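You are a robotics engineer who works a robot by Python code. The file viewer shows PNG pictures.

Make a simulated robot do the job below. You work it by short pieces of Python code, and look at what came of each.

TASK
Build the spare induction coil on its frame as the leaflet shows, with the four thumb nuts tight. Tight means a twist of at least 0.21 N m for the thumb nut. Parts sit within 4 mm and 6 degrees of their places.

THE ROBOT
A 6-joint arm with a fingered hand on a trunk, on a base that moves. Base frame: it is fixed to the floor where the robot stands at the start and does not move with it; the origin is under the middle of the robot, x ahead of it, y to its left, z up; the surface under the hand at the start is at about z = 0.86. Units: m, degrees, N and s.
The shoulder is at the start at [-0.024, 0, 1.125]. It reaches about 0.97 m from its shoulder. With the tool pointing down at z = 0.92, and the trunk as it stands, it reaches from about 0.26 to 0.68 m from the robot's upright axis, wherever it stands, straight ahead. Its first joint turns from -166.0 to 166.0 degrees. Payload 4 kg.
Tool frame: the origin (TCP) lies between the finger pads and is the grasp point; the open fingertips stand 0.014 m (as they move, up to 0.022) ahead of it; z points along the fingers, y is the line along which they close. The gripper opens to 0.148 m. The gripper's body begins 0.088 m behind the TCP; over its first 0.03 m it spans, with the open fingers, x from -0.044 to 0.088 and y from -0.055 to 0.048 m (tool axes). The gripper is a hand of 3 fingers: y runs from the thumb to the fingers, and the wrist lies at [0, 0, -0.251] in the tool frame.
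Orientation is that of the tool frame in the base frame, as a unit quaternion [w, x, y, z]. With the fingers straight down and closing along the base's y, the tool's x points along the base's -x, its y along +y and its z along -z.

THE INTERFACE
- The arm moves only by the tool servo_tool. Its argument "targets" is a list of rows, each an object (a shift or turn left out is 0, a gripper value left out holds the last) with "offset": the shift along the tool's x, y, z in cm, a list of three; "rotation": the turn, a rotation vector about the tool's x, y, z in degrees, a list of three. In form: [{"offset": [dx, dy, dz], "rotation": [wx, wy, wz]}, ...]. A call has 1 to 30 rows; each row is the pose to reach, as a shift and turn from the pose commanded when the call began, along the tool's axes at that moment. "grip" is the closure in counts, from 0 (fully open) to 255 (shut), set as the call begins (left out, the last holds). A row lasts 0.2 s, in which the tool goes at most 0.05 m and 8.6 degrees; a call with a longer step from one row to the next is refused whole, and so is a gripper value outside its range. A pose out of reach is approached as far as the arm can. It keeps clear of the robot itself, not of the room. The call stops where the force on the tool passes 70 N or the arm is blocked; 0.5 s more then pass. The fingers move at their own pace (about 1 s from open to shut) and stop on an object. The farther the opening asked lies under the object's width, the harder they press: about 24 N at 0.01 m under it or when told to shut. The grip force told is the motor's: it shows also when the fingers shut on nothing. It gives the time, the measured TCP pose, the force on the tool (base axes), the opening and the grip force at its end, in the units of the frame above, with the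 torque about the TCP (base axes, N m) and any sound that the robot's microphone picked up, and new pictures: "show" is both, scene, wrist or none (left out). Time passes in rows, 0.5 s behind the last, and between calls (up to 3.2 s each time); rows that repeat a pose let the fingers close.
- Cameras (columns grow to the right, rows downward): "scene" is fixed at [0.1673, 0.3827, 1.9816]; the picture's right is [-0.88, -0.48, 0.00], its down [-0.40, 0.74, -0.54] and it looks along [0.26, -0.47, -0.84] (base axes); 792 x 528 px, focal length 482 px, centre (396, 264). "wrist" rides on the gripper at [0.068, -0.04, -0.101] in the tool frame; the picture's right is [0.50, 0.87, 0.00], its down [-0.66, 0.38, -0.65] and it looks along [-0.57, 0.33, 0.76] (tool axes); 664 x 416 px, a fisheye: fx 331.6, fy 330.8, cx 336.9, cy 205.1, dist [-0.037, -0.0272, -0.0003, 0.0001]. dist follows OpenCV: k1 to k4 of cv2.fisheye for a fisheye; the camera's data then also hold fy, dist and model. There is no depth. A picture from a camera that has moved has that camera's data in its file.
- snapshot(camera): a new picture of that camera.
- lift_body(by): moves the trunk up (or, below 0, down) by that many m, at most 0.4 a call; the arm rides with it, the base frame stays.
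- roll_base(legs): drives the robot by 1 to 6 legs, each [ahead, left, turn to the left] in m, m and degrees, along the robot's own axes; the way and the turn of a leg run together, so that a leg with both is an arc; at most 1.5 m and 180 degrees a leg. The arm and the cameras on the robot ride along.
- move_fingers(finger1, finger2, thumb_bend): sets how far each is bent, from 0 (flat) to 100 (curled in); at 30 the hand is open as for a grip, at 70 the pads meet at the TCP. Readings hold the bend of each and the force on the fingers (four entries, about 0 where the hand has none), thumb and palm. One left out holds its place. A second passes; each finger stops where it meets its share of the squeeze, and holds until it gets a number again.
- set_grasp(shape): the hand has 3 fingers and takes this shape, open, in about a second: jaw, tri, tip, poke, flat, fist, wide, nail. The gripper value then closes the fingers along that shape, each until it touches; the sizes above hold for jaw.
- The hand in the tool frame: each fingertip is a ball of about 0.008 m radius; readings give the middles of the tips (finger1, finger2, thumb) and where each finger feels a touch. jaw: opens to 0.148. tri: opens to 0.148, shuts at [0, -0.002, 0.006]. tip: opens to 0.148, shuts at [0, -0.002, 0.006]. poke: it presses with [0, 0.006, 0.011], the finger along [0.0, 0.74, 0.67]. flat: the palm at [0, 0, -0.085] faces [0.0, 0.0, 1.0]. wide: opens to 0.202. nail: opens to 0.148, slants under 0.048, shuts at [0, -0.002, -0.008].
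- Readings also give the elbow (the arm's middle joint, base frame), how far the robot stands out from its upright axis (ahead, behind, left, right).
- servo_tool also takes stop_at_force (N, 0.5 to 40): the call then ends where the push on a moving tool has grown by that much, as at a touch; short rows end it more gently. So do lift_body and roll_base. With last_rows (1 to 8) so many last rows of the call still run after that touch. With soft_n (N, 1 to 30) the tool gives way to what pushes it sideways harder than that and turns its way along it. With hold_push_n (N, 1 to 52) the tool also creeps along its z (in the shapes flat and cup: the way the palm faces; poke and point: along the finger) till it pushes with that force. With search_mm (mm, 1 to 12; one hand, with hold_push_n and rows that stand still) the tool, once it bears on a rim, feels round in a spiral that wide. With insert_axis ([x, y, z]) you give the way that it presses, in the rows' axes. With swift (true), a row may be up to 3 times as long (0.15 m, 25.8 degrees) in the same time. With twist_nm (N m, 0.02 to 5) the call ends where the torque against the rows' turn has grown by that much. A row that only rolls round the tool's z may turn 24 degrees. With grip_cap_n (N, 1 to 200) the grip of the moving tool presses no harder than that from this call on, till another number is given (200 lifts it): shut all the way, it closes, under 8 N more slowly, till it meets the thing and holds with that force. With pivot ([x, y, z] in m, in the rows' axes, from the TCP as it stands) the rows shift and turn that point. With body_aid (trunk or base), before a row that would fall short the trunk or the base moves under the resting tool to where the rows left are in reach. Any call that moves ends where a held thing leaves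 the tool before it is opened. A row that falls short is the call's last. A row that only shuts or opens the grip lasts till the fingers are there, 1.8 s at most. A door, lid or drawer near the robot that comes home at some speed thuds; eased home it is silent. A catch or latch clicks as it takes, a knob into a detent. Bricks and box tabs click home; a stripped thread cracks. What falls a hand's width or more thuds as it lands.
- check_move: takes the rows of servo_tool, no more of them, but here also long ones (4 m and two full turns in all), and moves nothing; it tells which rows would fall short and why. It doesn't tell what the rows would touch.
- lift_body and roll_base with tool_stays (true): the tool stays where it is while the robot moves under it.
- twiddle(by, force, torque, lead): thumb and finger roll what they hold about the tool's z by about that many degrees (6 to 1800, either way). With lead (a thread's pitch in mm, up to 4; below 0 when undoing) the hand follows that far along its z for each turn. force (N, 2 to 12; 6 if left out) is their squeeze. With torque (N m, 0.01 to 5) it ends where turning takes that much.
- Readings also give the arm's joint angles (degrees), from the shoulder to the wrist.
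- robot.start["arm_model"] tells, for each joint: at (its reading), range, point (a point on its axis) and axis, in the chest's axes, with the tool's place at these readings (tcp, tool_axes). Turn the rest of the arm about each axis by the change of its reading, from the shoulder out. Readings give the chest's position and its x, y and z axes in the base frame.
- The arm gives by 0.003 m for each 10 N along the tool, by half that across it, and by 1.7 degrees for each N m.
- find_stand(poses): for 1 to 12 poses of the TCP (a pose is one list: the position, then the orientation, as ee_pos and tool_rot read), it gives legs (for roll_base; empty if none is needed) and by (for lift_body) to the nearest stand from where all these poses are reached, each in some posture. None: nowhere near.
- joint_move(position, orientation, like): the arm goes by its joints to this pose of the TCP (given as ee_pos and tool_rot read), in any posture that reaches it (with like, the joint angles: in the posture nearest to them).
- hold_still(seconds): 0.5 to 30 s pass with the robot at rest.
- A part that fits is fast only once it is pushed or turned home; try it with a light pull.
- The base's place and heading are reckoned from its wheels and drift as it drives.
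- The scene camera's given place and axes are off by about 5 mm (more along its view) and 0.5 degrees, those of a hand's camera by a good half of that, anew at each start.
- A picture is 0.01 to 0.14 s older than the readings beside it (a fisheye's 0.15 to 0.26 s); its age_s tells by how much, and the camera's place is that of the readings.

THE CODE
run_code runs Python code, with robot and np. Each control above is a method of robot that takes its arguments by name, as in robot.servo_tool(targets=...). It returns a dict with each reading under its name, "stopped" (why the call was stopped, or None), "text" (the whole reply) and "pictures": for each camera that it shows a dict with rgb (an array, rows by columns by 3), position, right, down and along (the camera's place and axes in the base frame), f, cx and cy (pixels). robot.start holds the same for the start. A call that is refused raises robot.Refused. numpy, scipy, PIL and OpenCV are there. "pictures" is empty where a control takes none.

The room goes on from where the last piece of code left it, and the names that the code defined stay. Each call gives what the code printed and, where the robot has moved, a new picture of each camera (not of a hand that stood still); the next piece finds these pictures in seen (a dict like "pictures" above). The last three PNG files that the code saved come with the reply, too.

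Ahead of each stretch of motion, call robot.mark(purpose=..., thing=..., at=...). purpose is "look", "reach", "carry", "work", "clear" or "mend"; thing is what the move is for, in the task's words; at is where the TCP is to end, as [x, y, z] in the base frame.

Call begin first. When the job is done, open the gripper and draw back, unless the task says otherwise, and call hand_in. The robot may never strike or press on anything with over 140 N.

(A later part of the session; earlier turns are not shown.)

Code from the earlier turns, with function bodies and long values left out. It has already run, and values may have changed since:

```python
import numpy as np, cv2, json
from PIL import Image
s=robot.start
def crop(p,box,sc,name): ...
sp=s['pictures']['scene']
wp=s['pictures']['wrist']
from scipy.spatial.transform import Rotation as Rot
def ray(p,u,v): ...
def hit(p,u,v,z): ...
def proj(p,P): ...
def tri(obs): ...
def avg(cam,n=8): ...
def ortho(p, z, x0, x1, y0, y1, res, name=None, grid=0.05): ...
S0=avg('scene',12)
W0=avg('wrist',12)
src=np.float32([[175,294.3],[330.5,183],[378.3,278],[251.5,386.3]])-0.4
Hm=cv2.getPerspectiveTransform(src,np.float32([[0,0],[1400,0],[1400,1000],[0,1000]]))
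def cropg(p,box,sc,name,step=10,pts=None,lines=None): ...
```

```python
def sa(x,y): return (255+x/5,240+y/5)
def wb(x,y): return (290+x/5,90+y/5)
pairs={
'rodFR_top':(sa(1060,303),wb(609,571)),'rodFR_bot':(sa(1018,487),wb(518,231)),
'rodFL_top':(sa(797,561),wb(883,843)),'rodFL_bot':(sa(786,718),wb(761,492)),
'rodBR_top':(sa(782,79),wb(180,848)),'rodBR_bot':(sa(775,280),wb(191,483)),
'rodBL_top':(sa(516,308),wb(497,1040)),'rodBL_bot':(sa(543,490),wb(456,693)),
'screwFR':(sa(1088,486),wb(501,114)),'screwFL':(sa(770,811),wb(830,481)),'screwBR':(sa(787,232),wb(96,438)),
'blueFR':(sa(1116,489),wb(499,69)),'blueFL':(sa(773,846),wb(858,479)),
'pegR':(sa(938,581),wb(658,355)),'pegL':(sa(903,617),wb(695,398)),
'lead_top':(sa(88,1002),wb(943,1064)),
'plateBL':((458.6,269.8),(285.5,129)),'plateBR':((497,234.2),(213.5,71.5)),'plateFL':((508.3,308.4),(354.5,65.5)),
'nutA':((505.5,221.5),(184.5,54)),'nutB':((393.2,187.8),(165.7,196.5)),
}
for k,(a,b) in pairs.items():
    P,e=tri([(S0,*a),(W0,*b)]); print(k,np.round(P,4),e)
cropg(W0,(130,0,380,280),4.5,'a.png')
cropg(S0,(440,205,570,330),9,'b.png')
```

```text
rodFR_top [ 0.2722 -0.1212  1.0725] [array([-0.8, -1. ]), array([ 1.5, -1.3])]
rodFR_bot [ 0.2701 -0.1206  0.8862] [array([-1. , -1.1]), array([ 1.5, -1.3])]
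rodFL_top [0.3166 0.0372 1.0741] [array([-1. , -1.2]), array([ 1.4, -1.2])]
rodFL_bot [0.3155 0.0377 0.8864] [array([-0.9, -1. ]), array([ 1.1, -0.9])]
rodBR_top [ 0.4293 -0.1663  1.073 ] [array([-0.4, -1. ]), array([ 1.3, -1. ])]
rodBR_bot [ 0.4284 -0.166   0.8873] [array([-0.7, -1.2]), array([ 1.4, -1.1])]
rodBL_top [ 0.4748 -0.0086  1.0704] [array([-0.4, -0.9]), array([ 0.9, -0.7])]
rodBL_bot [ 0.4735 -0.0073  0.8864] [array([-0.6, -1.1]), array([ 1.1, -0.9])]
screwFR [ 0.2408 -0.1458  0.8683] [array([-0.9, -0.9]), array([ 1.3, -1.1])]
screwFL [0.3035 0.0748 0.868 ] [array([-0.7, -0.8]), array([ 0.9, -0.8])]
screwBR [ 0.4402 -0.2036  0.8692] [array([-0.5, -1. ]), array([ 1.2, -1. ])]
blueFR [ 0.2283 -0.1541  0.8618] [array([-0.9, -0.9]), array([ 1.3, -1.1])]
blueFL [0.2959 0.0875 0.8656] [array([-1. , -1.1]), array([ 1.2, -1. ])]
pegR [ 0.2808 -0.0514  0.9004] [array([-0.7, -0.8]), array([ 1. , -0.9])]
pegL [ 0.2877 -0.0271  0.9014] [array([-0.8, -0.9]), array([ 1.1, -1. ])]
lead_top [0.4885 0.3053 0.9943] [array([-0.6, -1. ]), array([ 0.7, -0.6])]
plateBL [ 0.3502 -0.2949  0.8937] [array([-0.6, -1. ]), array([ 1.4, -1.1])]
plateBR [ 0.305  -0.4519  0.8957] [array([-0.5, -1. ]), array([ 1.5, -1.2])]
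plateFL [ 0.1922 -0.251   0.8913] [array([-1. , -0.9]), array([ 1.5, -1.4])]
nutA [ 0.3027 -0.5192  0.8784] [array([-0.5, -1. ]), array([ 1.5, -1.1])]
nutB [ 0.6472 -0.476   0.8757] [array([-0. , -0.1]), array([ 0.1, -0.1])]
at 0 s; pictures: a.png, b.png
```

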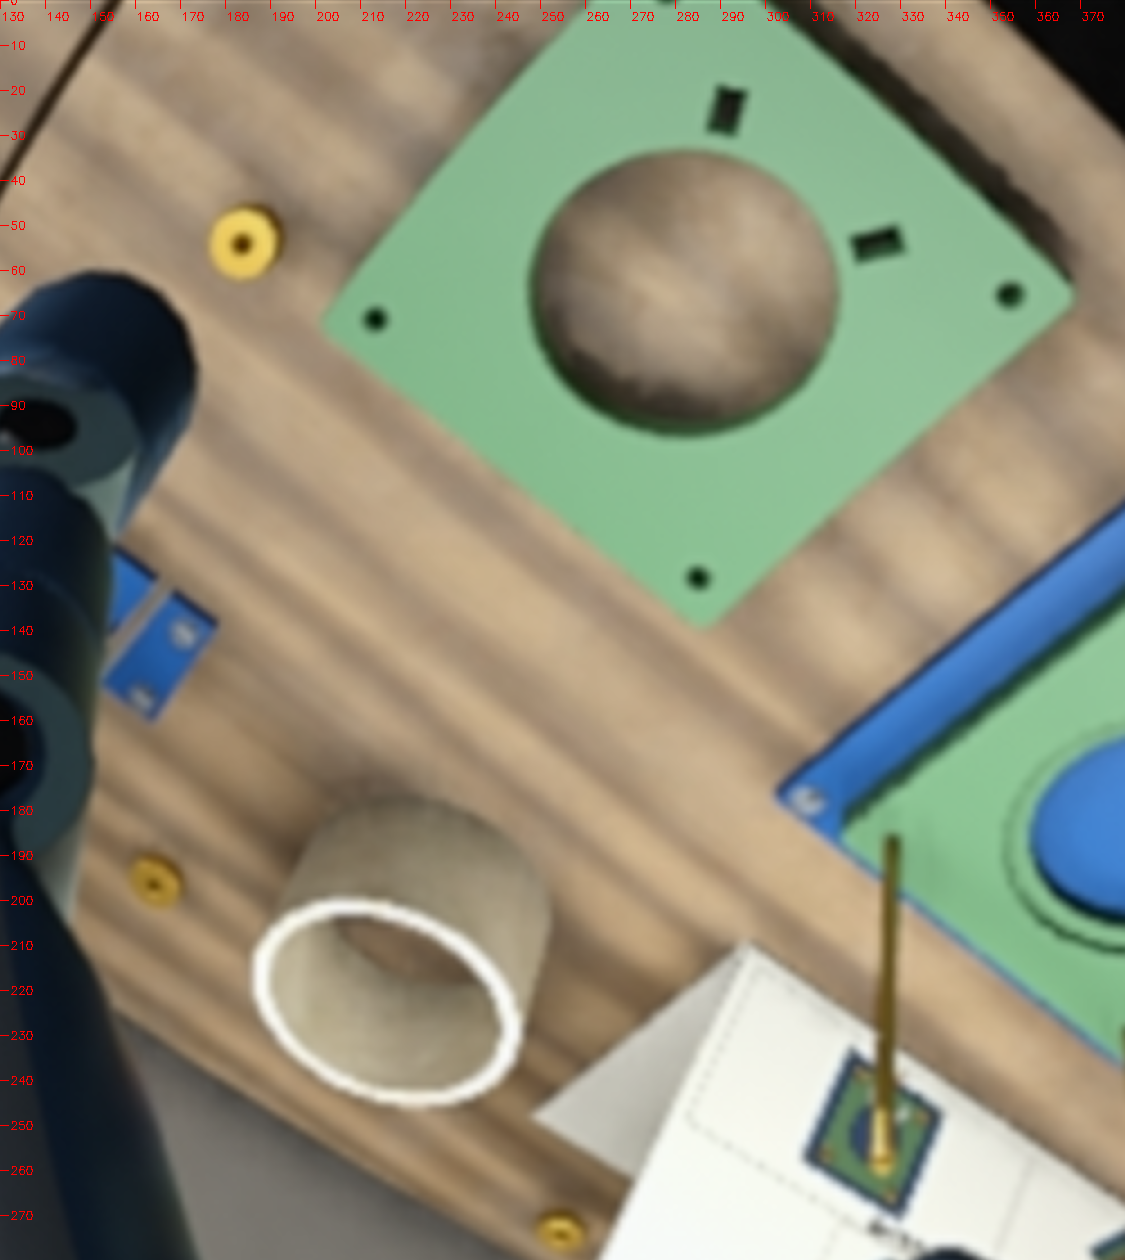

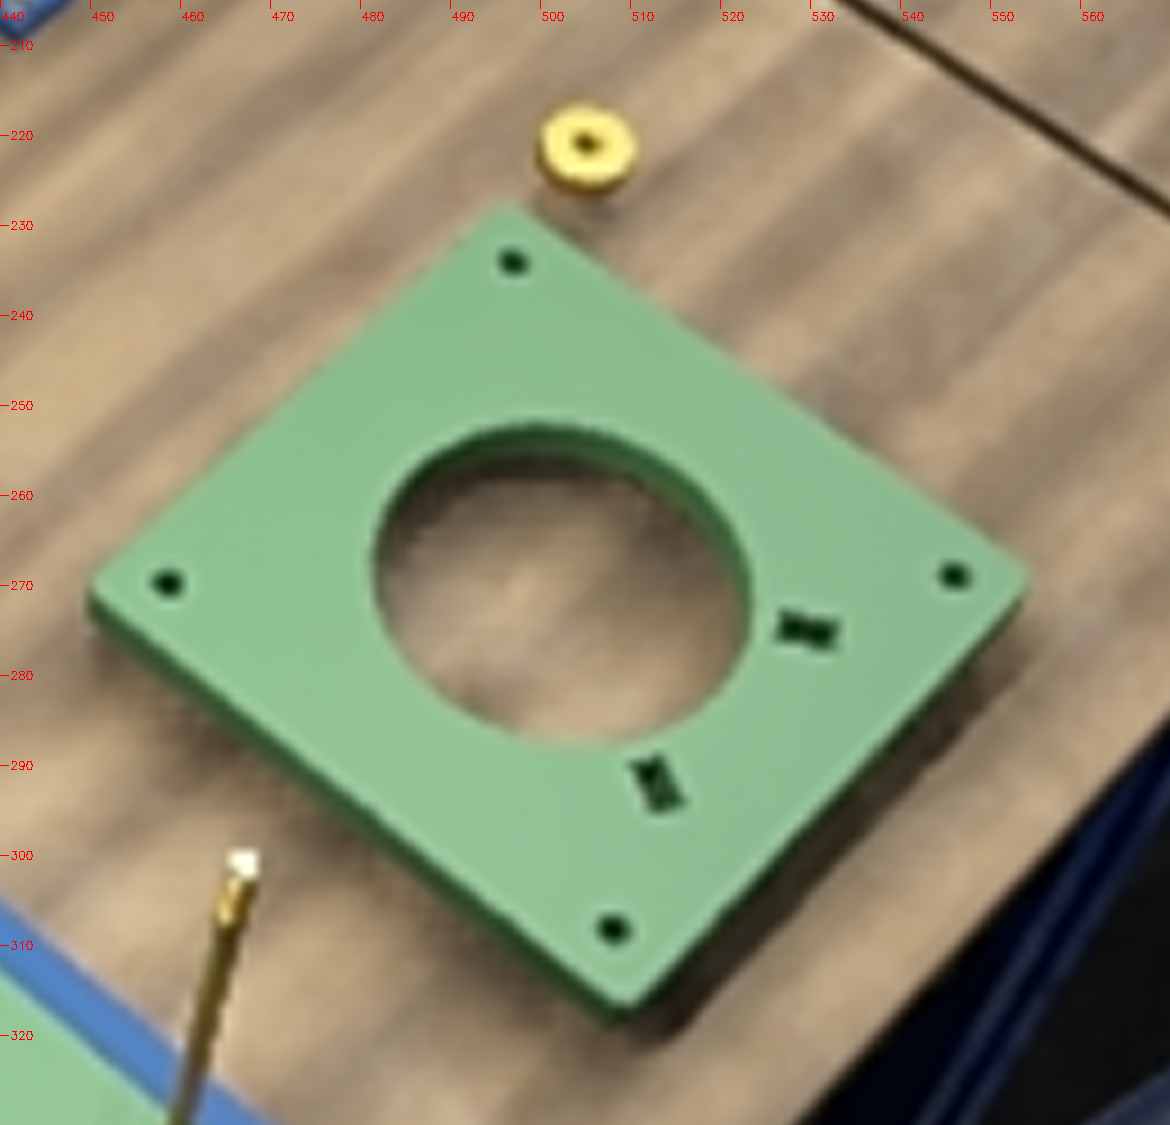

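```python
from scipy.optimize import least_squares
def circ(c,r,z,n=90):
    a=np.linspace(0,2*np.pi,n); return np.stack([c[0]+r*np.cos(a),c[1]+r*np.sin(a),np.full(n,z)],-1)
def fitcirc(obs,x0,fixz=None):
    def f(x):
        z=x[3] if fixz is None else fixz; out=[]
        for p,pts in obs:
            for u,v in pts:
                h=hit(p,u,v,z); out.append(np.hypot(h[0]-x[0],h[1]-x[1])-x[2])
        return np.array(out)
    r=least_squares(f,x0); return np.round(r.x,4),np.round(np.std(r.fun)*1000,2)
def sc_(x,y): return (350+x/8,115+y/8)
def wa(x,y): return (130+x/4.5,y/4.5)
s1s=[sc_(*q) for q in [(96,780),(290,634),(481,785),(287,936),(150,672),(425,676),(425,893),(150,890)]]
s1w=[wa(*q) for q in [(252,975),(350,898),(523,1030),(420,1108),(280,918),(460,932),(495,1088),(310,1068)]]
print('sleeve1 outer',fitcirc([(S0,s1s),(W0,s1w)],[.58,-.33,.06,.94]))
s1si=[sc_(*q) for q in [(123,780),(290,656),(454,785),(287,915)]]
s1wi=[wa(*q) for q in [(271,975),(352,915),(503,1030),(420,1092)]]
print('sleeve1 inner',fitcirc([(S0,s1si),(W0,s1wi)],[.58,-.33,.06,.94]))
cs=[sa(*q) for q in [(79,740),(280,540),(461,715),(260,915),(140,590),(405,585),(410,855),(130,860)]]
cw=[wb(*q) for q in [(595,1025),(650,945),(830,895),(920,960),(870,1045),(720,1100),(625,1078)]]
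print('coil outer',fitcirc([(S0,cs),(W0,cw)],[.5,.17,.08,1.0]))
ci=[sa(*q) for q in [(105,735),(280,565),(433,715),(262,887),(158,610),(385,603)]]
print('coil inner',fitcirc([(S0,ci)],[.5,.17,.08,1.0],fixz=1.0))
rs=[sa(*q) for q in [(643,490),(780,363),(917,490),(780,617)]]; rw=[wb(*q) for q in [(315,490),(470,609),(651,470),(495,345)]]
print('recess',fitcirc([(S0,rs),(W0,rw)],[.37,-.06,.06,.886]))
rs=[sa(*q) for q in [(667,492),(780,390),(893,492),(780,598)]]; rw=[wb(*q) for q in [(345,478),(470,579),(620,465),(495,362)]]
print('hole',fitcirc([(S0,rs),(W0,rw)],[.37,-.06,.06,.886]))
def sb(x,y): return (440+x/9,205+y/9)
rs=[sb(*q) for q in [(370,560),(545,422),(754,600),(580,745)]]; rw=[wa(*q) for q in [(528,290),(680,438),(840,290),(688,148)]]
print('plate hole',fitcirc([(S0,rs),(W0,rw)],[.25,-.35,.06,.89]))
for q in [(88,587),(507,200),(1033,575),(625,1010)]: print(np.round(hit(S0,*sb(*q),0.893),4))
for q in [(808,630),(657,783)]: print('slot',np.round(hit(S0,*sb(*q),0.893),4))
s2s=[sc_(*q) for q in [(425,262),(600,139),(605,390),(470,180),(480,350),(740,195),(690,370)]]
print('sleeve2',fitcirc([(S0,s2s)],[.58,-.6,.06,.94],fixz=0.94))
# hooks / stand
for nm,q in dict(b1=(600,657),b2=(735,757),b3=(972,553)).items(): print(nm,np.round(hit(S0,*sc_(*q),0.864),4))
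for z in (1.0,1.03,1.05,1.07):
    print(z,[np.round(hit(S0,*sc_(*q),z),3)[:2] for q in [(655,303),(928,90),(1074,187),(803,404),(883,320),(1037,198)]])
for z in (0.88,0.9,0.92): print(z,[np.round(hit(S0,*sc_(*q),z),3)[:2] for q in [(840,703),(978,587)]])
```

```text
sleeve1 outer (array([ 0.595 , -0.3395,  0.0669,  0.9395]), np.float64(1.84))
sleeve1 inner (array([ 0.5948, -0.3396,  0.0569,  0.9382]), np.float64(2.0))
coil outer (array([0.4925, 0.174 , 0.0819, 0.99  ]), np.float64(3.68))
coil inner (array([0.4869, 0.1786, 0.0687, 1.    ]), np.float64(0.96))
recess (array([ 0.3722, -0.0642,  0.0673,  0.8868]), np.float64(2.07))
hole (array([ 0.3719, -0.0641,  0.0555,  0.881 ]), np.float64(2.07))
plate hole (array([ 0.2488, -0.352 ,  0.0564,  0.8924]), np.float64(2.27))
[ 0.3676 -0.2809  0.893 ]
[ 0.3136 -0.4732  0.893 ]
[ 0.1242 -0.4189  0.893 ]
[ 0.1774 -0.227   0.893 ]
slot [ 0.1759 -0.3689  0.893 ]
slot [ 0.196  -0.2993  0.893 ]
sleeve2 (array([ 0.6124, -0.613 ,  0.0659,  0.94  ]), np.float64(0.65))
b1 [ 0.5498 -0.4982  0.864 ]
b2 [ 0.484  -0.4791  0.864 ]
b3 [ 0.4478 -0.6136  0.864 ]
1.0 [array([ 0.56 , -0.546]), array([ 0.52 , -0.693]), array([ 0.453, -0.672]), array([ 0.493, -0.527]), array([ 0.486, -0.578]), array([ 0.462, -0.66 ])]
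1.03 [array([ 0.548, -0.518]), array([ 0.51, -0.66]), array([ 0.444, -0.64 ]), array([ 0.483, -0.499]), array([ 0.476, -0.548]), array([ 0.453, -0.628])]
1.05 [array([ 0.54 , -0.499]), array([ 0.502, -0.639]), array([ 0.438, -0.618]), array([ 0.477, -0.481]), array([ 0.469, -0.529]), array([ 0.447, -0.607])]
1.07 [array([ 0.532, -0.48 ]), array([ 0.495, -0.617]), array([ 0.432, -0.597]), array([ 0.47 , -0.462]), array([ 0.463, -0.509]), array([ 0.441, -0.586])]
0.88 [array([ 0.457, -0.508]), array([ 0.435, -0.585])]
0.9 [array([ 0.451, -0.492]), array([ 0.43 , -0.567])]
0.92 [array([ 0.446, -0.476]), array([ 0.425, -0.55 ])]
at 0 s; pictures: none, as the robot has not moved
```

```python
def q2R(q): return Rot.from_quat([q[1],q[2],q[3],q[0]]).as_matrix()
def R2q(R): q=Rot.from_matrix(R).as_quat(); return [float(q[3]),float(q[0]),float(q[1]),float(q[2])]
R0=q2R(s['tool_rot']); P0=np.array(s['ee_pos'])
cropg(S0,(520,30,760,260),5,'a.png',pts=[P0+R0@np.array(t) for t in s['fingertips']]+[P0,P0+R0@[0,0,-0.088],P0+R0@[0,0,-0.251]])
cropg(W0,(0,0,664,416),2,'b.png',step=50,pts=[P0+R0@np.array(t) for t in s['fingertips']]+[P0])
for nm,a,b in [('leafTR',(330.3,183),(239.3,336.5)),('leafBR',(378,277.5),(296,210)),('leafTL',(174.8,294.3),(373.5,384.5))]:
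    print(nm,tri([(S0,*a),(W0,*b)]))
print('foot',hit(W0,*wa(533,1113),0.86))
print('nutC',hit(W0,*wa(560,1232),0.876),'nutD',hit(S0,208.5,377.3,0.876))
for q in [(350,175),(420,129.5),(97,367)]: print('wall',hit(S0,*q,0.86))
def Rdown(yaw):  # yaw: heading of tool x in base frame
    c,s_=np.cos(np.radians(yaw)),np.sin(np.radians(yaw))
    x=np.array([c,s_,0]);z=np.array([0,0,-1.]);return np.stack([x,np.cross(z,x),z],1)
for nm,p in dict(s1=[.595,-.34,.92],s2=[.612,-.613,.92],coil=[.49,.175,.97],nutB=[.647,-.476,.87],nutC=[.80,-.19,.87],nutD=[.74,.255,.87],hook=[.47,-.6,1.07],fr=[.372,-.065,1.25]).items():
    r=robot.find_stand(poses=[p+R2q(Rdown(180))]); print(nm,r['text'] if isinstance(r,dict) and 'text' in r else r)
```

```text
leafTR (array([ 0.67781064, -0.22562814,  1.12567363]), [array([-0.1, -0.9]), array([ 0.8, -0.6])])
leafBR (array([ 0.53658768, -0.18718916,  0.86339554]), [array([-0.5, -1.2]), array([ 1.3, -1. ])])
leafTL (array([0.79323871, 0.17818038, 1.12393581]), [array([-0.4, -1.4]), array([ 0.8, -0.7])])
foot [ 0.72067366 -0.23938788  0.86      ]
nutC [ 0.79773892 -0.19301055  0.876     ] nutD [0.74387116 0.25339363 0.876     ]
wall [ 0.79800126 -0.46920397  0.86      ]
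wall [ 0.6998352  -0.75795718  0.86      ]
wall [1.00693764 0.36155831 0.86      ]
s1 legs: [[0.15, -0.15, 0.0]]
by: -0.2
s2 legs: [[0.225, -0.15, 0.0]]
by: -0.2
coil legs: []
by: 0.0
nutB legs: [[0.225, -0.15, 0.0]]
by: -0.2
nutC legs: [[0.225, -0.15, 0.0]]
by: -0.2
nutD legs: [[0.225, 0.225, 0.0]]
by: -0.2
hook legs: [[0.0, -0.225, 0.0]]
by: 0.0
fr legs: []
by: 0.0
at 0 s; pictures: scene, wrist, a.png, b.png
```

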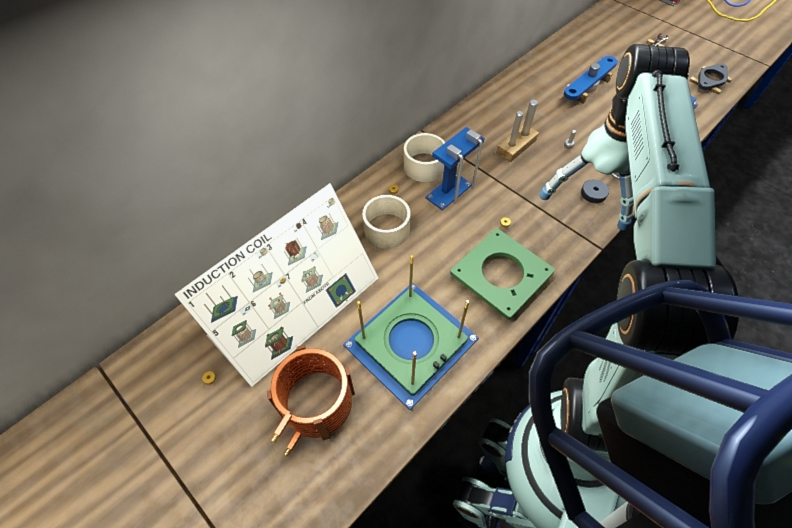

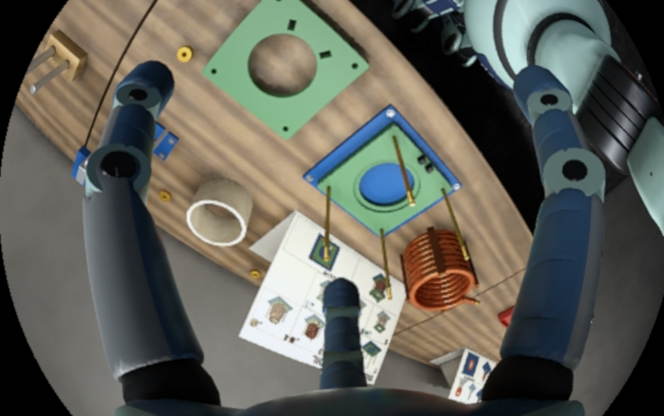

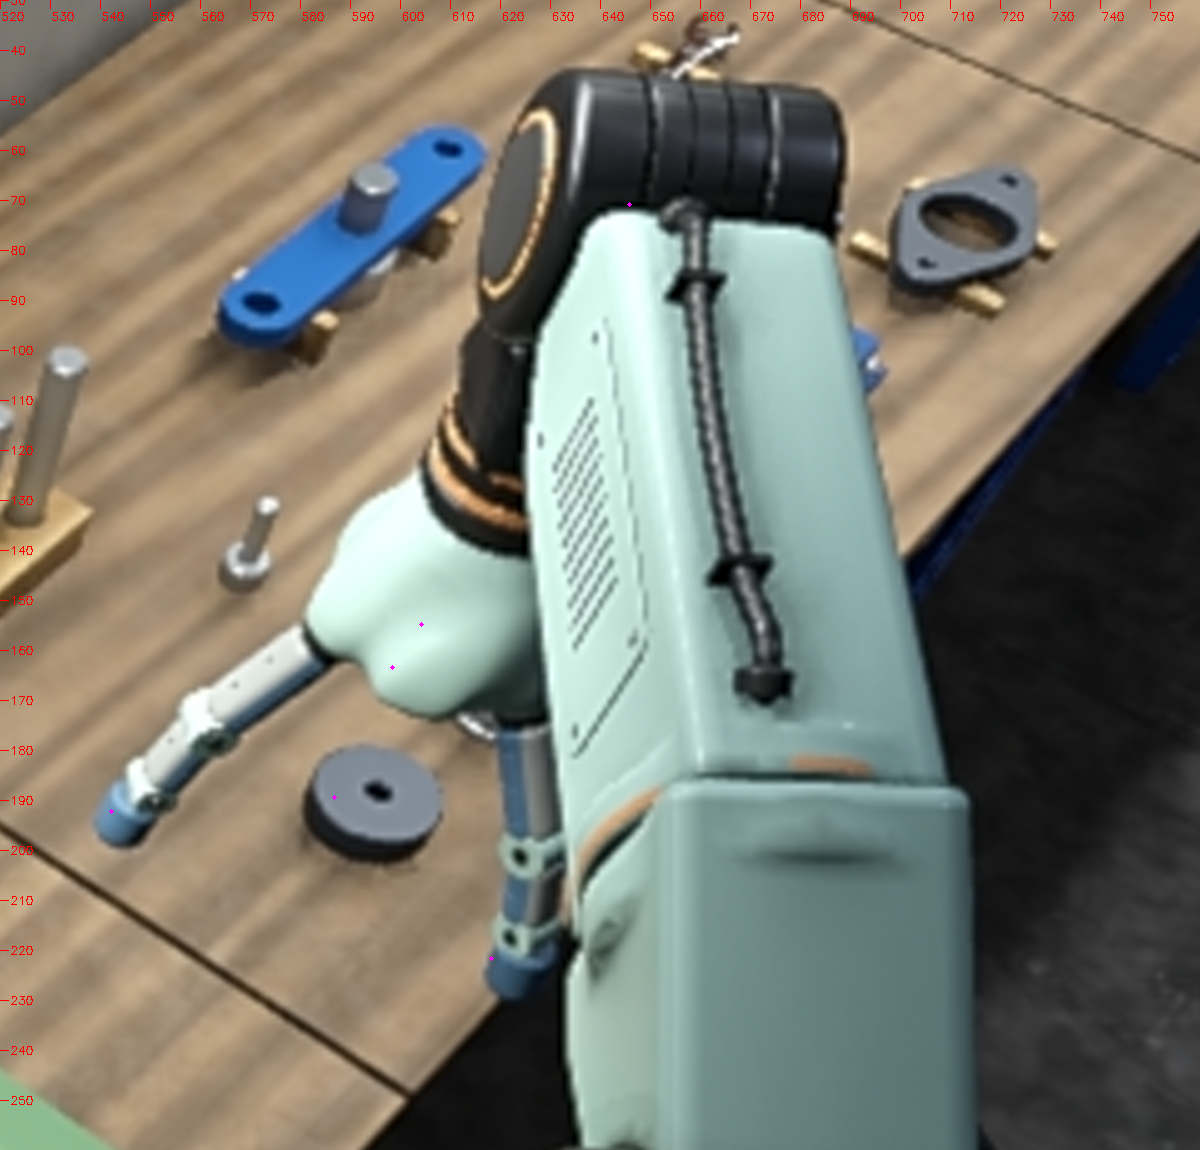

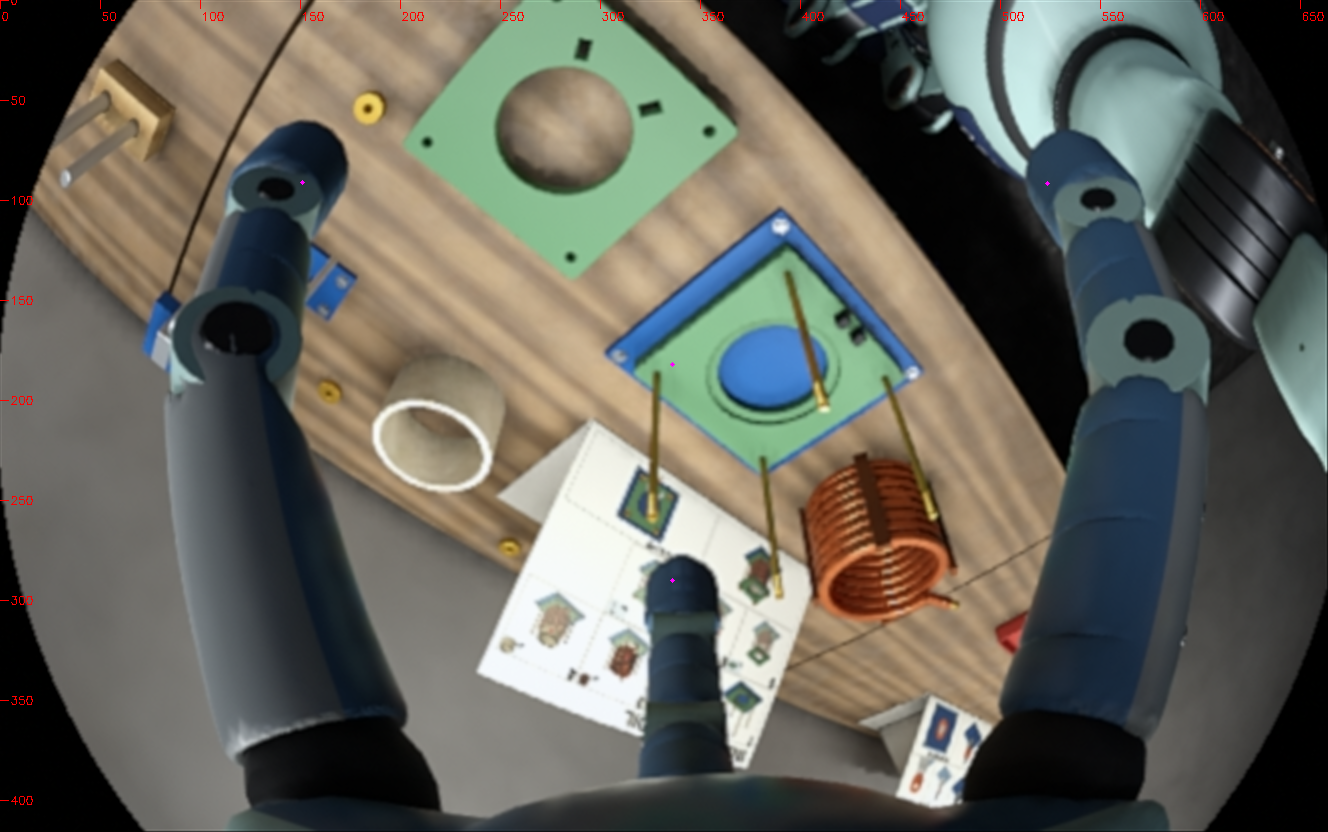

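```python
CMD={'p':P0.copy(),'R':R0.copy()}
def row(p,R,base=None):
    b=base or CMD
    return {'offset':[float(v) for v in 100*b['R'].T@(np.asarray(p,float)-b['p'])],'rotation':[float(v) for v in np.degrees(Rot.from_matrix(b['R'].T@R).as_rotvec())]}
def chk(wps):
    r=robot.check_move(targets=[row(p,R) for p,R in wps]); return r['text']
for d in (0.66,0.69,0.72,0.76,0.80,0.84,0.9):
    a=np.radians(-13.5); p=[d*np.cos(a),d*np.sin(a),0.875]
    print(d,chk([(p,Rdown(180))]))
cropg(S0,(430,250,792,528),3.3,'a.png',step=20)
for q in [(518,368),(530,362),(752,108)]: print(hit(S0,*q,0.0))
```

```text
0.66 every row is in reach
fingertips at the last pose, as now bent (base frame): [[0.571, -0.112, 0.87], [0.713, -0.112, 0.87], [0.642, -0.235, 0.87]]
0.69 every row is in reach
fingertips at the last pose, as now bent (base frame): [[0.6, -0.119, 0.87], [0.742, -0.119, 0.87], [0.671, -0.242, 0.87]]
0.72 would fall short: row 1 (row 1: the arm is stretched; short by 0.029 m and 0.0 degrees; no clear posture reaches the last pose from here; it does with the base 0.1 m ahead and 0.0 to the left; it does with the tool turned by [0.0, -30.0, 0.0] degrees about the base axes; with body_aid the robot looks for a place from which the rows are in reach)
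fingertips at the last pose, as now bent (base frame): [[0.629, -0.126, 0.87], [0.771, -0.126, 0.87], [0.7, -0.249, 0.87]]
0.76 would fall short: row 1 (row 1: the arm is stretched; short by 0.085 m and 0.0 degrees; no clear posture reaches the last pose from here; it does with the base 0.2 m ahead and 0.0 to the left; it does with the tool turned by [0.0, -30.0, 0.0] degrees about the base axes; with body_aid the robot looks for a place from which the rows are in reach)
fingertips at the last pose, as now bent (base frame): [[0.668, -0.135, 0.87], [0.81, -0.135, 0.87], [0.739, -0.258, 0.87]]
0.8 would fall short: row 1 (row 1: the arm is stretched; short by 0.139 m and 0.0 degrees; no clear posture reaches the last pose from here; it does with the base 0.2 m ahead and 0.0 to the left; with body_aid the robot looks for a place from which the rows are in reach)
fingertips at the last pose, as now bent (base frame): [[0.707, -0.144, 0.87], [0.849, -0.144, 0.87], [0.778, -0.267, 0.87]]
0.84 would fall short: row 1 (row 1: the arm is stretched; short by 0.192 m and 0.0 degrees; no clear posture reaches the last pose from here; it does with the base 0.2 m ahead and 0.0 to the left; with body_aid the robot looks for a place from which the rows are in reach)
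fingertips at the last pose, as now bent (base frame): [[0.746, -0.154, 0.87], [0.888, -0.153, 0.87], [0.817, -0.276, 0.87]]
0.9 would fall short: row 1 (row 1: the arm is stretched; short by 0.269 m and 0.0 degrees; no clear posture reaches the last pose from here; it does with the base 0.3 m ahead and 0.0 to the left; with body_aid the robot looks for a place from which the rows are in reach)
fingertips at the last pose, as now bent (base frame): [[0.804, -0.167, 0.87], [0.946, -0.167, 0.87], [0.875, -0.29, 0.87]]
[ 0.06435227 -0.51825173  0.        ]
[ 0.02866096 -0.56861496  0.        ]
[-0.59679821 -2.78442776  0.        ]
at 0 s; pictures: scene, wrist, a.png
```

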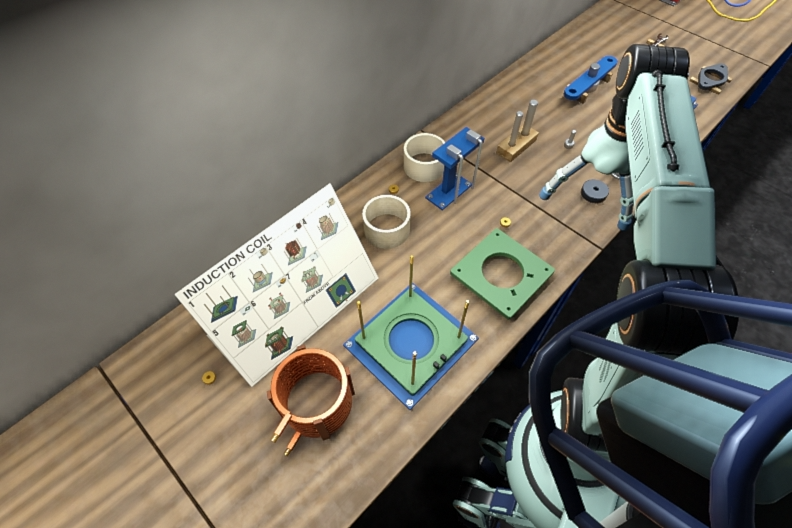

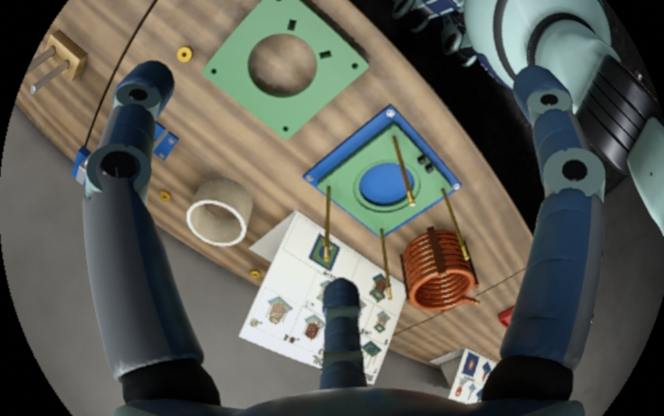

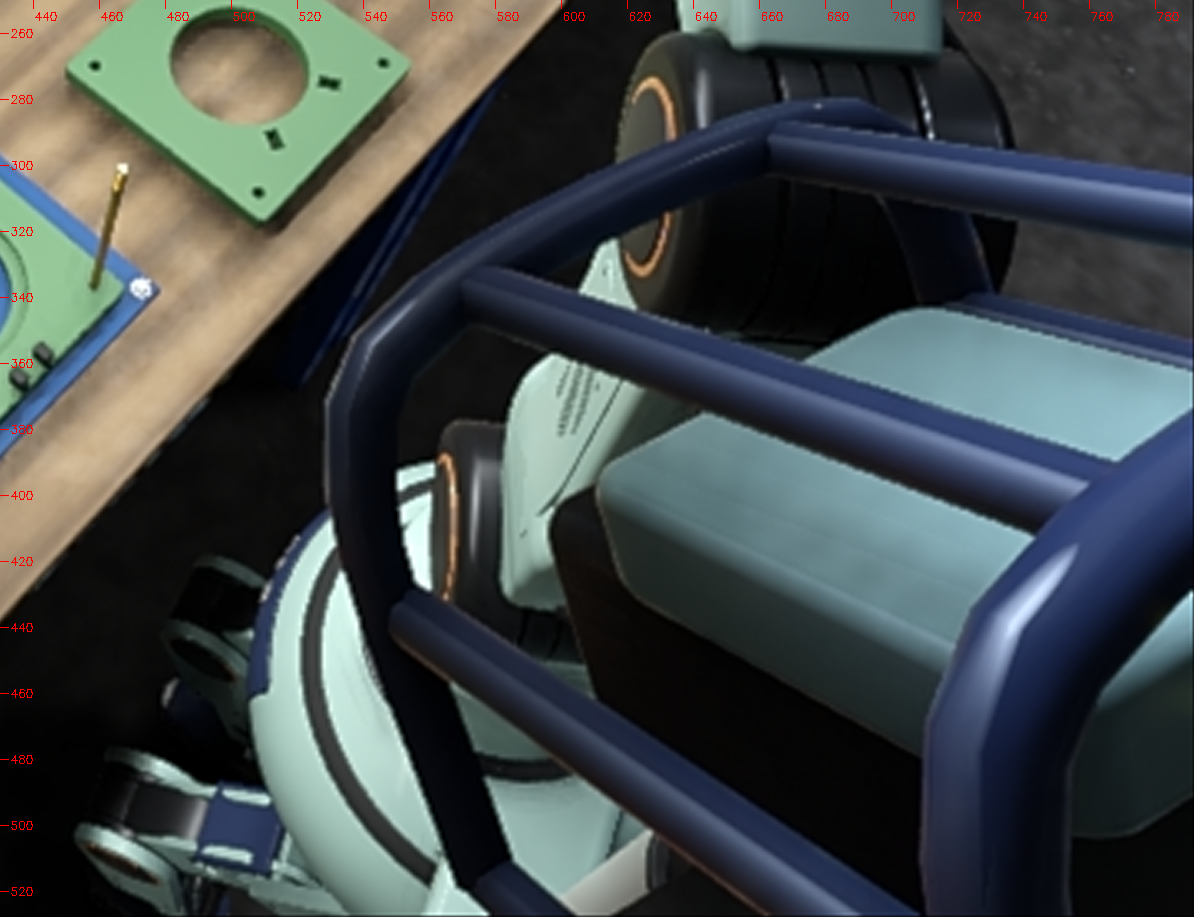

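```python
TH=np.radians(-16.0); nv=np.array([np.cos(TH),np.sin(TH),0]); tv=np.array([-np.sin(TH),np.cos(TH),0]); zv=np.array([0,0,1.])
def B(n,t,z): return n*nv+t*tv+z*zv
def nt(p): p=np.asarray(p); return np.round([p[0]*nv[0]+p[1]*nv[1],p[0]*tv[0]+p[1]*tv[1]]+list(p[2:]),4)
for t in (-0.6,-0.42,-0.28,0.04,0.45,0.8):
  for n in (0.55,0.62,0.68,0.75,0.82,0.9):
    r=robot.find_stand(poses=[[float(v) for v in B(n,t,0.875)]+R2q(Rdown(180))])
    lg=r.get('legs'); 
    print(n,t,lg,r.get('by'),nt(lg[0][:2]) if lg else '')
im=W0['rgb'].astype(float)/255; Wg=dict(W0); Wg['rgb']=(im**0.5*255).astype(np.uint8)
im=S0['rgb'].astype(float)/255; Sg=dict(S0); Sg['rgb']=(im**0.5*255).astype(np.uint8)
cropg(Wg,(360,0,664,260),4,'a.png',step=20)
cropg(Sg,(380,250,700,528),4,'b.png',step=20)
```

```text
0.55 -0.6 [[0.15, -0.225, 0.0]] -0.2 [ 0.2062 -0.1749]
0.62 -0.6 [[0.15, -0.225, 0.0]] -0.2 [ 0.2062 -0.1749]
0.68 -0.6 [[0.15, -0.225, 0.0]] -0.2 [ 0.2062 -0.1749]
0.75 -0.6 None None 
0.82 -0.6 None None 
0.9 -0.6 None None 
0.55 -0.42 [[0.075, -0.15, 0.0]] -0.1 [ 0.1134 -0.1235]
0.62 -0.42 [[0.075, -0.225, 0.0]] -0.1 [ 0.1341 -0.1956]
0.68 -0.42 [[0.15, -0.225, 0.0]] -0.2 [ 0.2062 -0.1749]
0.75 -0.42 [[0.225, -0.15, 0.0]] -0.2 [ 0.2576 -0.0822]
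0.82 -0.42 None None 
0.9 -0.42 None None 
0.55 -0.28 [[0.075, 0.0, 0.0]] 0.0 [0.0721 0.0207]
0.62 -0.28 [[0.075, -0.15, 0.0]] -0.1 [ 0.1134 -0.1235]
0.68 -0.28 [[0.225, -0.075, 0.0]] -0.2 [ 0.237  -0.0101]
0.75 -0.28 [[0.225, -0.15, 0.0]] -0.2 [ 0.2576 -0.0822]
0.82 -0.28 [[0.225, -0.15, 0.0]] -0.2 [ 0.2576 -0.0822]
0.9 -0.28 None None 
0.55 0.04 [] 0.0 
0.62 0.04 [[0.075, 0.0, 0.0]] 0.0 [0.0721 0.0207]
0.68 0.04 [[0.15, 0.0, 0.0]] -0.1 [0.1442 0.0413]
0.75 0.04 [[0.225, -0.075, 0.0]] -0.2 [ 0.237  -0.0101]
0.82 0.04 [[0.225, -0.15, 0.0]] -0.2 [ 0.2576 -0.0822]
0.9 0.04 None None 
0.55 0.45 [[0.15, 0.15, 0.0]] -0.1 [0.1028 0.1855]
0.62 0.45 [[0.225, 0.15, 0.0]] -0.2 [0.1749 0.2062]
0.68 0.45 [[0.3, 0.15, 0.0]] -0.2 [0.247  0.2269]
0.75 0.45 [[0.3, 0.15, 0.0]] -0.2 [0.247  0.2269]
0.82 0.45 [[0.3, 0.15, 0.0]] -0.2 [0.247  0.2269]
0.9 0.45 None None 
0.55 0.8 [[0.3, 0.9, 0.0]] 0.0 [0.0403 0.9478]
0.62 0.8 [[0.375, 0.9, 0.0]] -0.1 [0.1124 0.9685]
0.68 0.8 [[0.45, 0.9, 0.0]] -0.2 [0.1845 0.9892]
0.75 0.8 [[0.525, 0.975, 0.0]] -0.2 [0.2359 1.0819]
0.82 0.8 None None 
0.9 0.8 None None
at 0 s; pictures: scene, wrist, a.png, b.png
```

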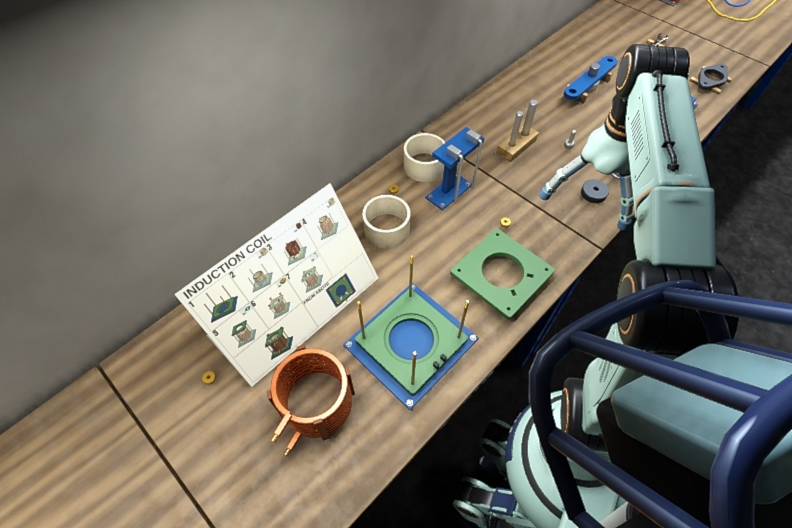

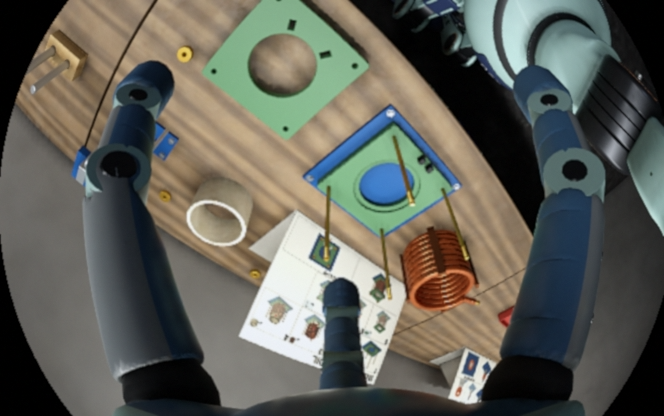

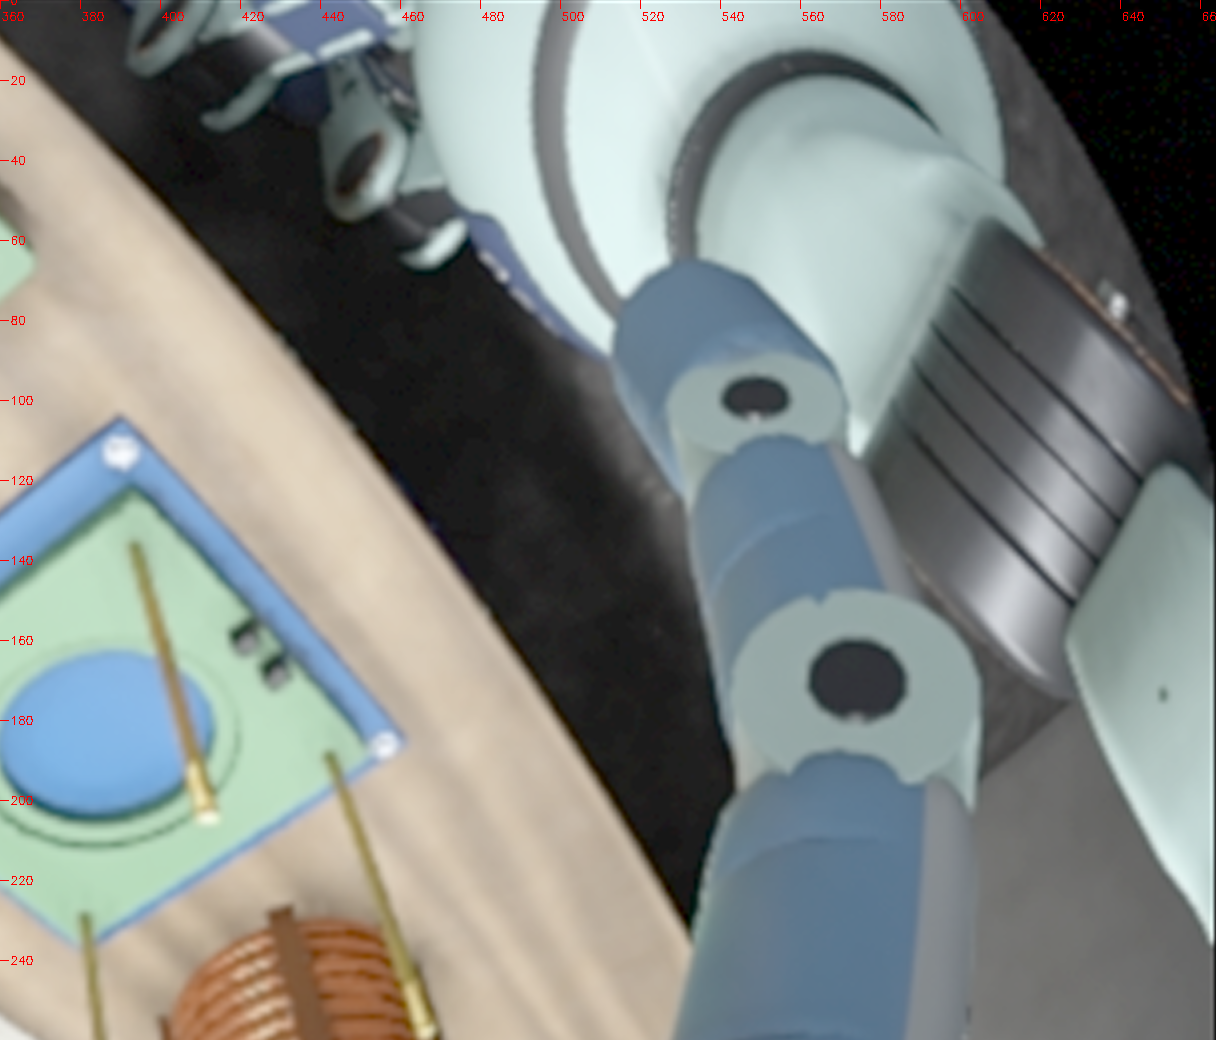

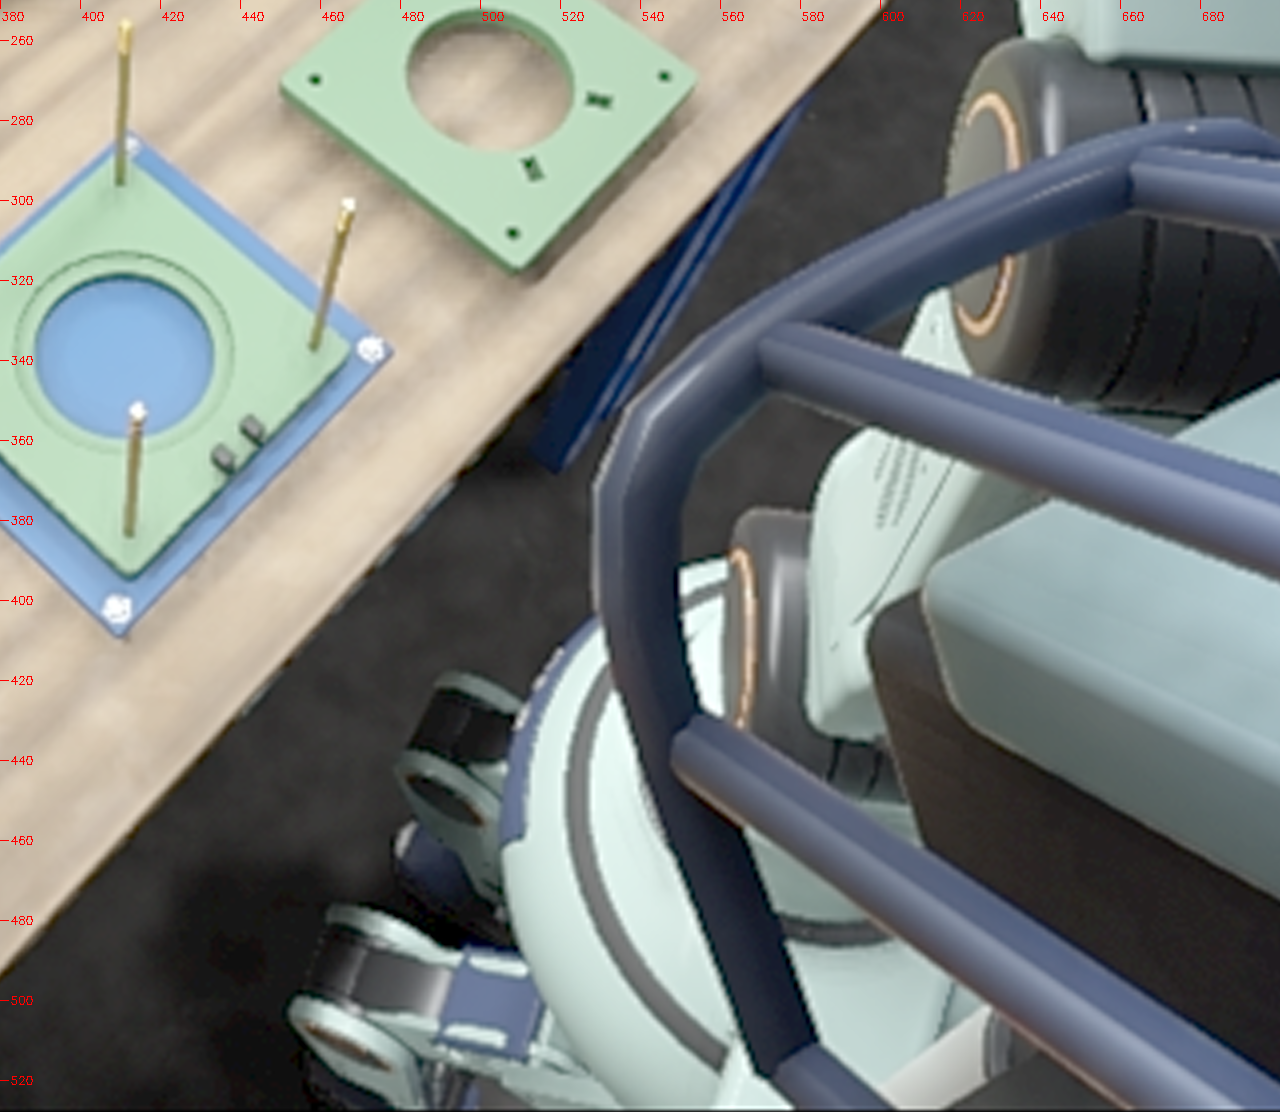

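```python
def sb2(x,y): return (380+x/4,250+y/4)
def wa2(x,y): return (360+x/4,y/4)
for nm,a,b in [('Rknee_outer',sb2(442,675),wa2(140,72)),('Rknee_inner',sb2(398,765),wa2(208,125)),('Lknee_inner',sb2(335,910),wa2(342,215)),('Lknee_outer',sb2(292,1010),wa2(412,265))]:
    print(nm,tri([(S0,*a),(W0,*b)]))
print('leg foot',nt(hit(S0,*sb2(557,472),0)),nt(hit(S0,*sb2(533,448),0)))
for q in [(398,492),(600,250),(792,42),(362,527)]: print('edge',nt(hit(S0,*q,0.86)))
for t in (-0.5,-0.6,-0.7,-0.8):
  for n in (0.40,0.45,0.5):
    r=robot.find_stand(poses=[[float(v) for v in B(n,t,1.36)]+R2q(Rdown(180))])
    lg=r.get('legs'); 
    print(n,t,lg,r.get('by'),nt(lg[0][:2]) if lg else '')
```

```text
Rknee_outer (array([ 0.10424734, -0.13413868,  0.39606333]), [array([-0.8, -0.6]), array([ 0.7, -0.7])])
Rknee_inner (array([ 0.10923803, -0.05958935,  0.3713587 ]), [array([-1.5, -1.1]), array([ 1.2, -1.2])])
Lknee_inner (array([0.10818189, 0.06737855, 0.39190651]), [array([-1.1, -0.8]), array([ 0.8, -0.8])])
Lknee_outer (array([0.10700614, 0.14508652, 0.38824729]), [array([-1. , -0.8]), array([ 0.7, -0.7])])
leg foot [ 0.2009 -0.4842  0.    ] [ 0.2357 -0.4878  0.    ]
edge [0.1543 0.3079 0.86  ]
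edge [ 0.186  -0.5342  0.86  ]
edge [ 0.1852 -1.9225  0.86  ]
edge [0.1609 0.4063 0.86  ]
0.4 -0.5 [[0.0, -0.225, 0.0]] 0.0 [ 0.062  -0.2163]
0.45 -0.5 [[0.0, -0.225, 0.0], [0.0, 0.0, 30.0]] 0.0 [ 0.062  -0.2163]
0.5 -0.5 None None 
0.4 -0.6 [[-0.225, -0.75, 0.0]] 0.0 [-0.0096 -0.783 ]
0.45 -0.6 [[-0.15, -0.9, 0.0], [0.0, 0.0, -15.0]] 0.0 [ 0.1039 -0.9065]
0.5 -0.6 None None 
0.4 -0.7 [[-0.15, -0.9, 0.0], [0.0, 0.0, -15.0]] 0.0 [ 0.1039 -0.9065]
0.45 -0.7 [[-0.15, -0.9, 0.0], [0.0, 0.0, -15.0]] 0.0 [ 0.1039 -0.9065]
0.5 -0.7 [[-0.15, -0.9, 0.0], [0.0, 0.0, -15.0]] 0.0 [ 0.1039 -0.9065]
0.4 -0.8 [[-0.15, -0.9, 0.0], [0.0, 0.0, -15.0]] 0.0 [ 0.1039 -0.9065]
0.45 -0.8 [[-0.15, -0.9, 0.0], [0.0, 0.0, -15.0]] 0.0 [ 0.1039 -0.9065]
0.5 -0.8 [[-0.15, -0.9, 0.0], [0.0, 0.0, -15.0]] 0.0 [ 0.1039 -0.9065]
at 0 s; pictures: scene, wrist
```

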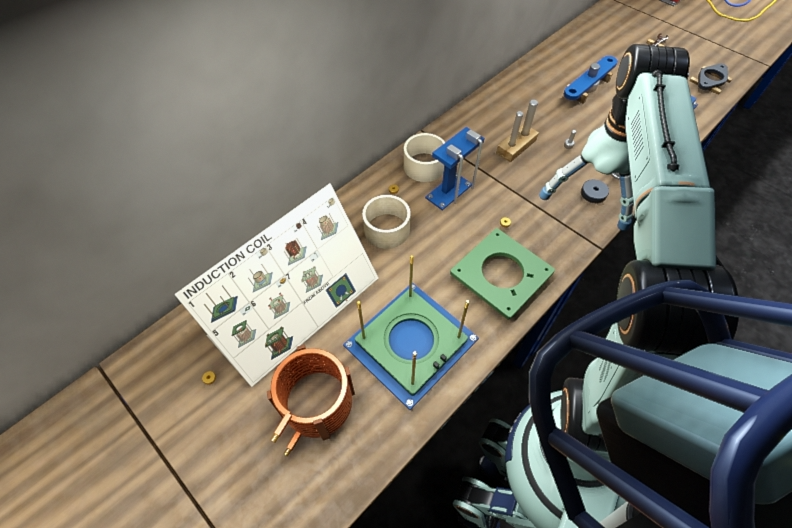

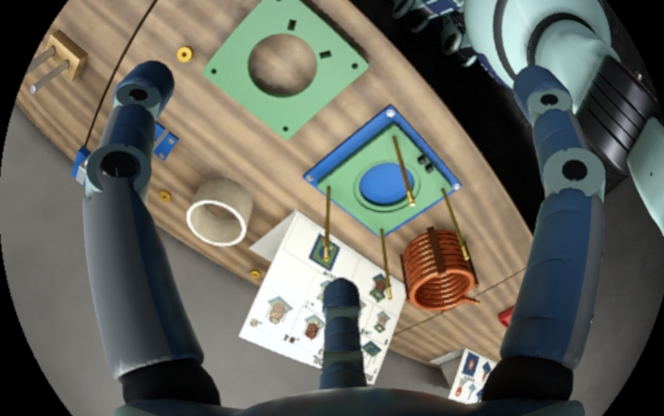

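```python
import time
t0=time.time()
for z in (0.9,1.08,1.25):
    print('z',z)
    for az in (-60,0,20,35,50,65):
        o=[]
        for r_ in (0.26,0.32,0.4,0.5,0.6,0.66):
            a=np.radians(az); p=[-0.024+r_*np.cos(a),r_*np.sin(a),z]
            tx=chk([([0.4,-0.1,1.2],Rdown(180)),(p,Rdown(180+az*0.5))])
            o.append('ok' if tx.startswith('every') else tx.split('(')[1][:46])
        print(az,o)
print(time.time()-t0)
```

```text
z 0.9
-60 ['row 2: joint 3 at its end ', 'ok', 'ok', 'ok', 'ok', 'ok']
0 ['row 2: joint 3 at its end ', 'ok', 'ok', 'ok', 'ok', 'ok']
20 ['row 2: joint 3 at its end ', 'ok', 'ok', 'ok', 'ok', 'ok']
35 ['row 2: joint 3 at its end ', 'ok', 'ok', 'ok', 'ok', 'ok']
50 ['row 2: joint 3 at its end ', 'ok', 'ok', 'ok', 'ok', 'ok']
65 ['row 2: joint 3 at its end ', 'ok', 'ok', 'ok', 'ok', 'ok']
z 1.08
-60 ["row 2: the arm would meet the robot's body; sh", 'ok', 'ok', 'ok', 'ok', 'ok']
0 ['ok', 'ok', 'ok', 'ok', 'ok', 'ok']
20 ['ok', 'ok', 'ok', 'ok', 'ok', 'ok']
35 ['ok', 'ok', 'ok', 'ok', 'ok', 'ok']
50 ['ok', 'ok', 'ok', 'ok', 'ok', 'ok']
65 ['ok', 'ok', 'ok', 'ok', 'ok', 'ok']
z 1.25
-60 ["row 2: the arm would meet the robot's body; sh", 'ok', 'ok', 'ok', 'ok', 'row 2: the arm is stretched; short by 0.052 m ']
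0 ['ok', 'ok', 'ok', 'ok', 'ok', 'row 2: joint 5 at its end ']
20 ['ok', 'ok', 'ok', 'ok', 'ok', 'row 2: the arm is stretched; short by 0.053 m ']
35 ['ok', 'ok', 'ok', 'ok', 'ok', 'row 2: joint 5 at its end ']
50 ['ok', 'ok', 'ok', 'ok', 'ok', 'row 2: joint 5 at its end ']
65 ["row 2: the arm would meet the robot's body; sh", "row 2: the arm would meet the robot's body; sh", "row 2: the arm would meet the robot's body; sh", "row 2: the arm would meet the robot's body; sh", 'ok', 'row 2: joint 5 at its end ']
12.091445922851562
at 0 s; pictures: scene, wrist
```

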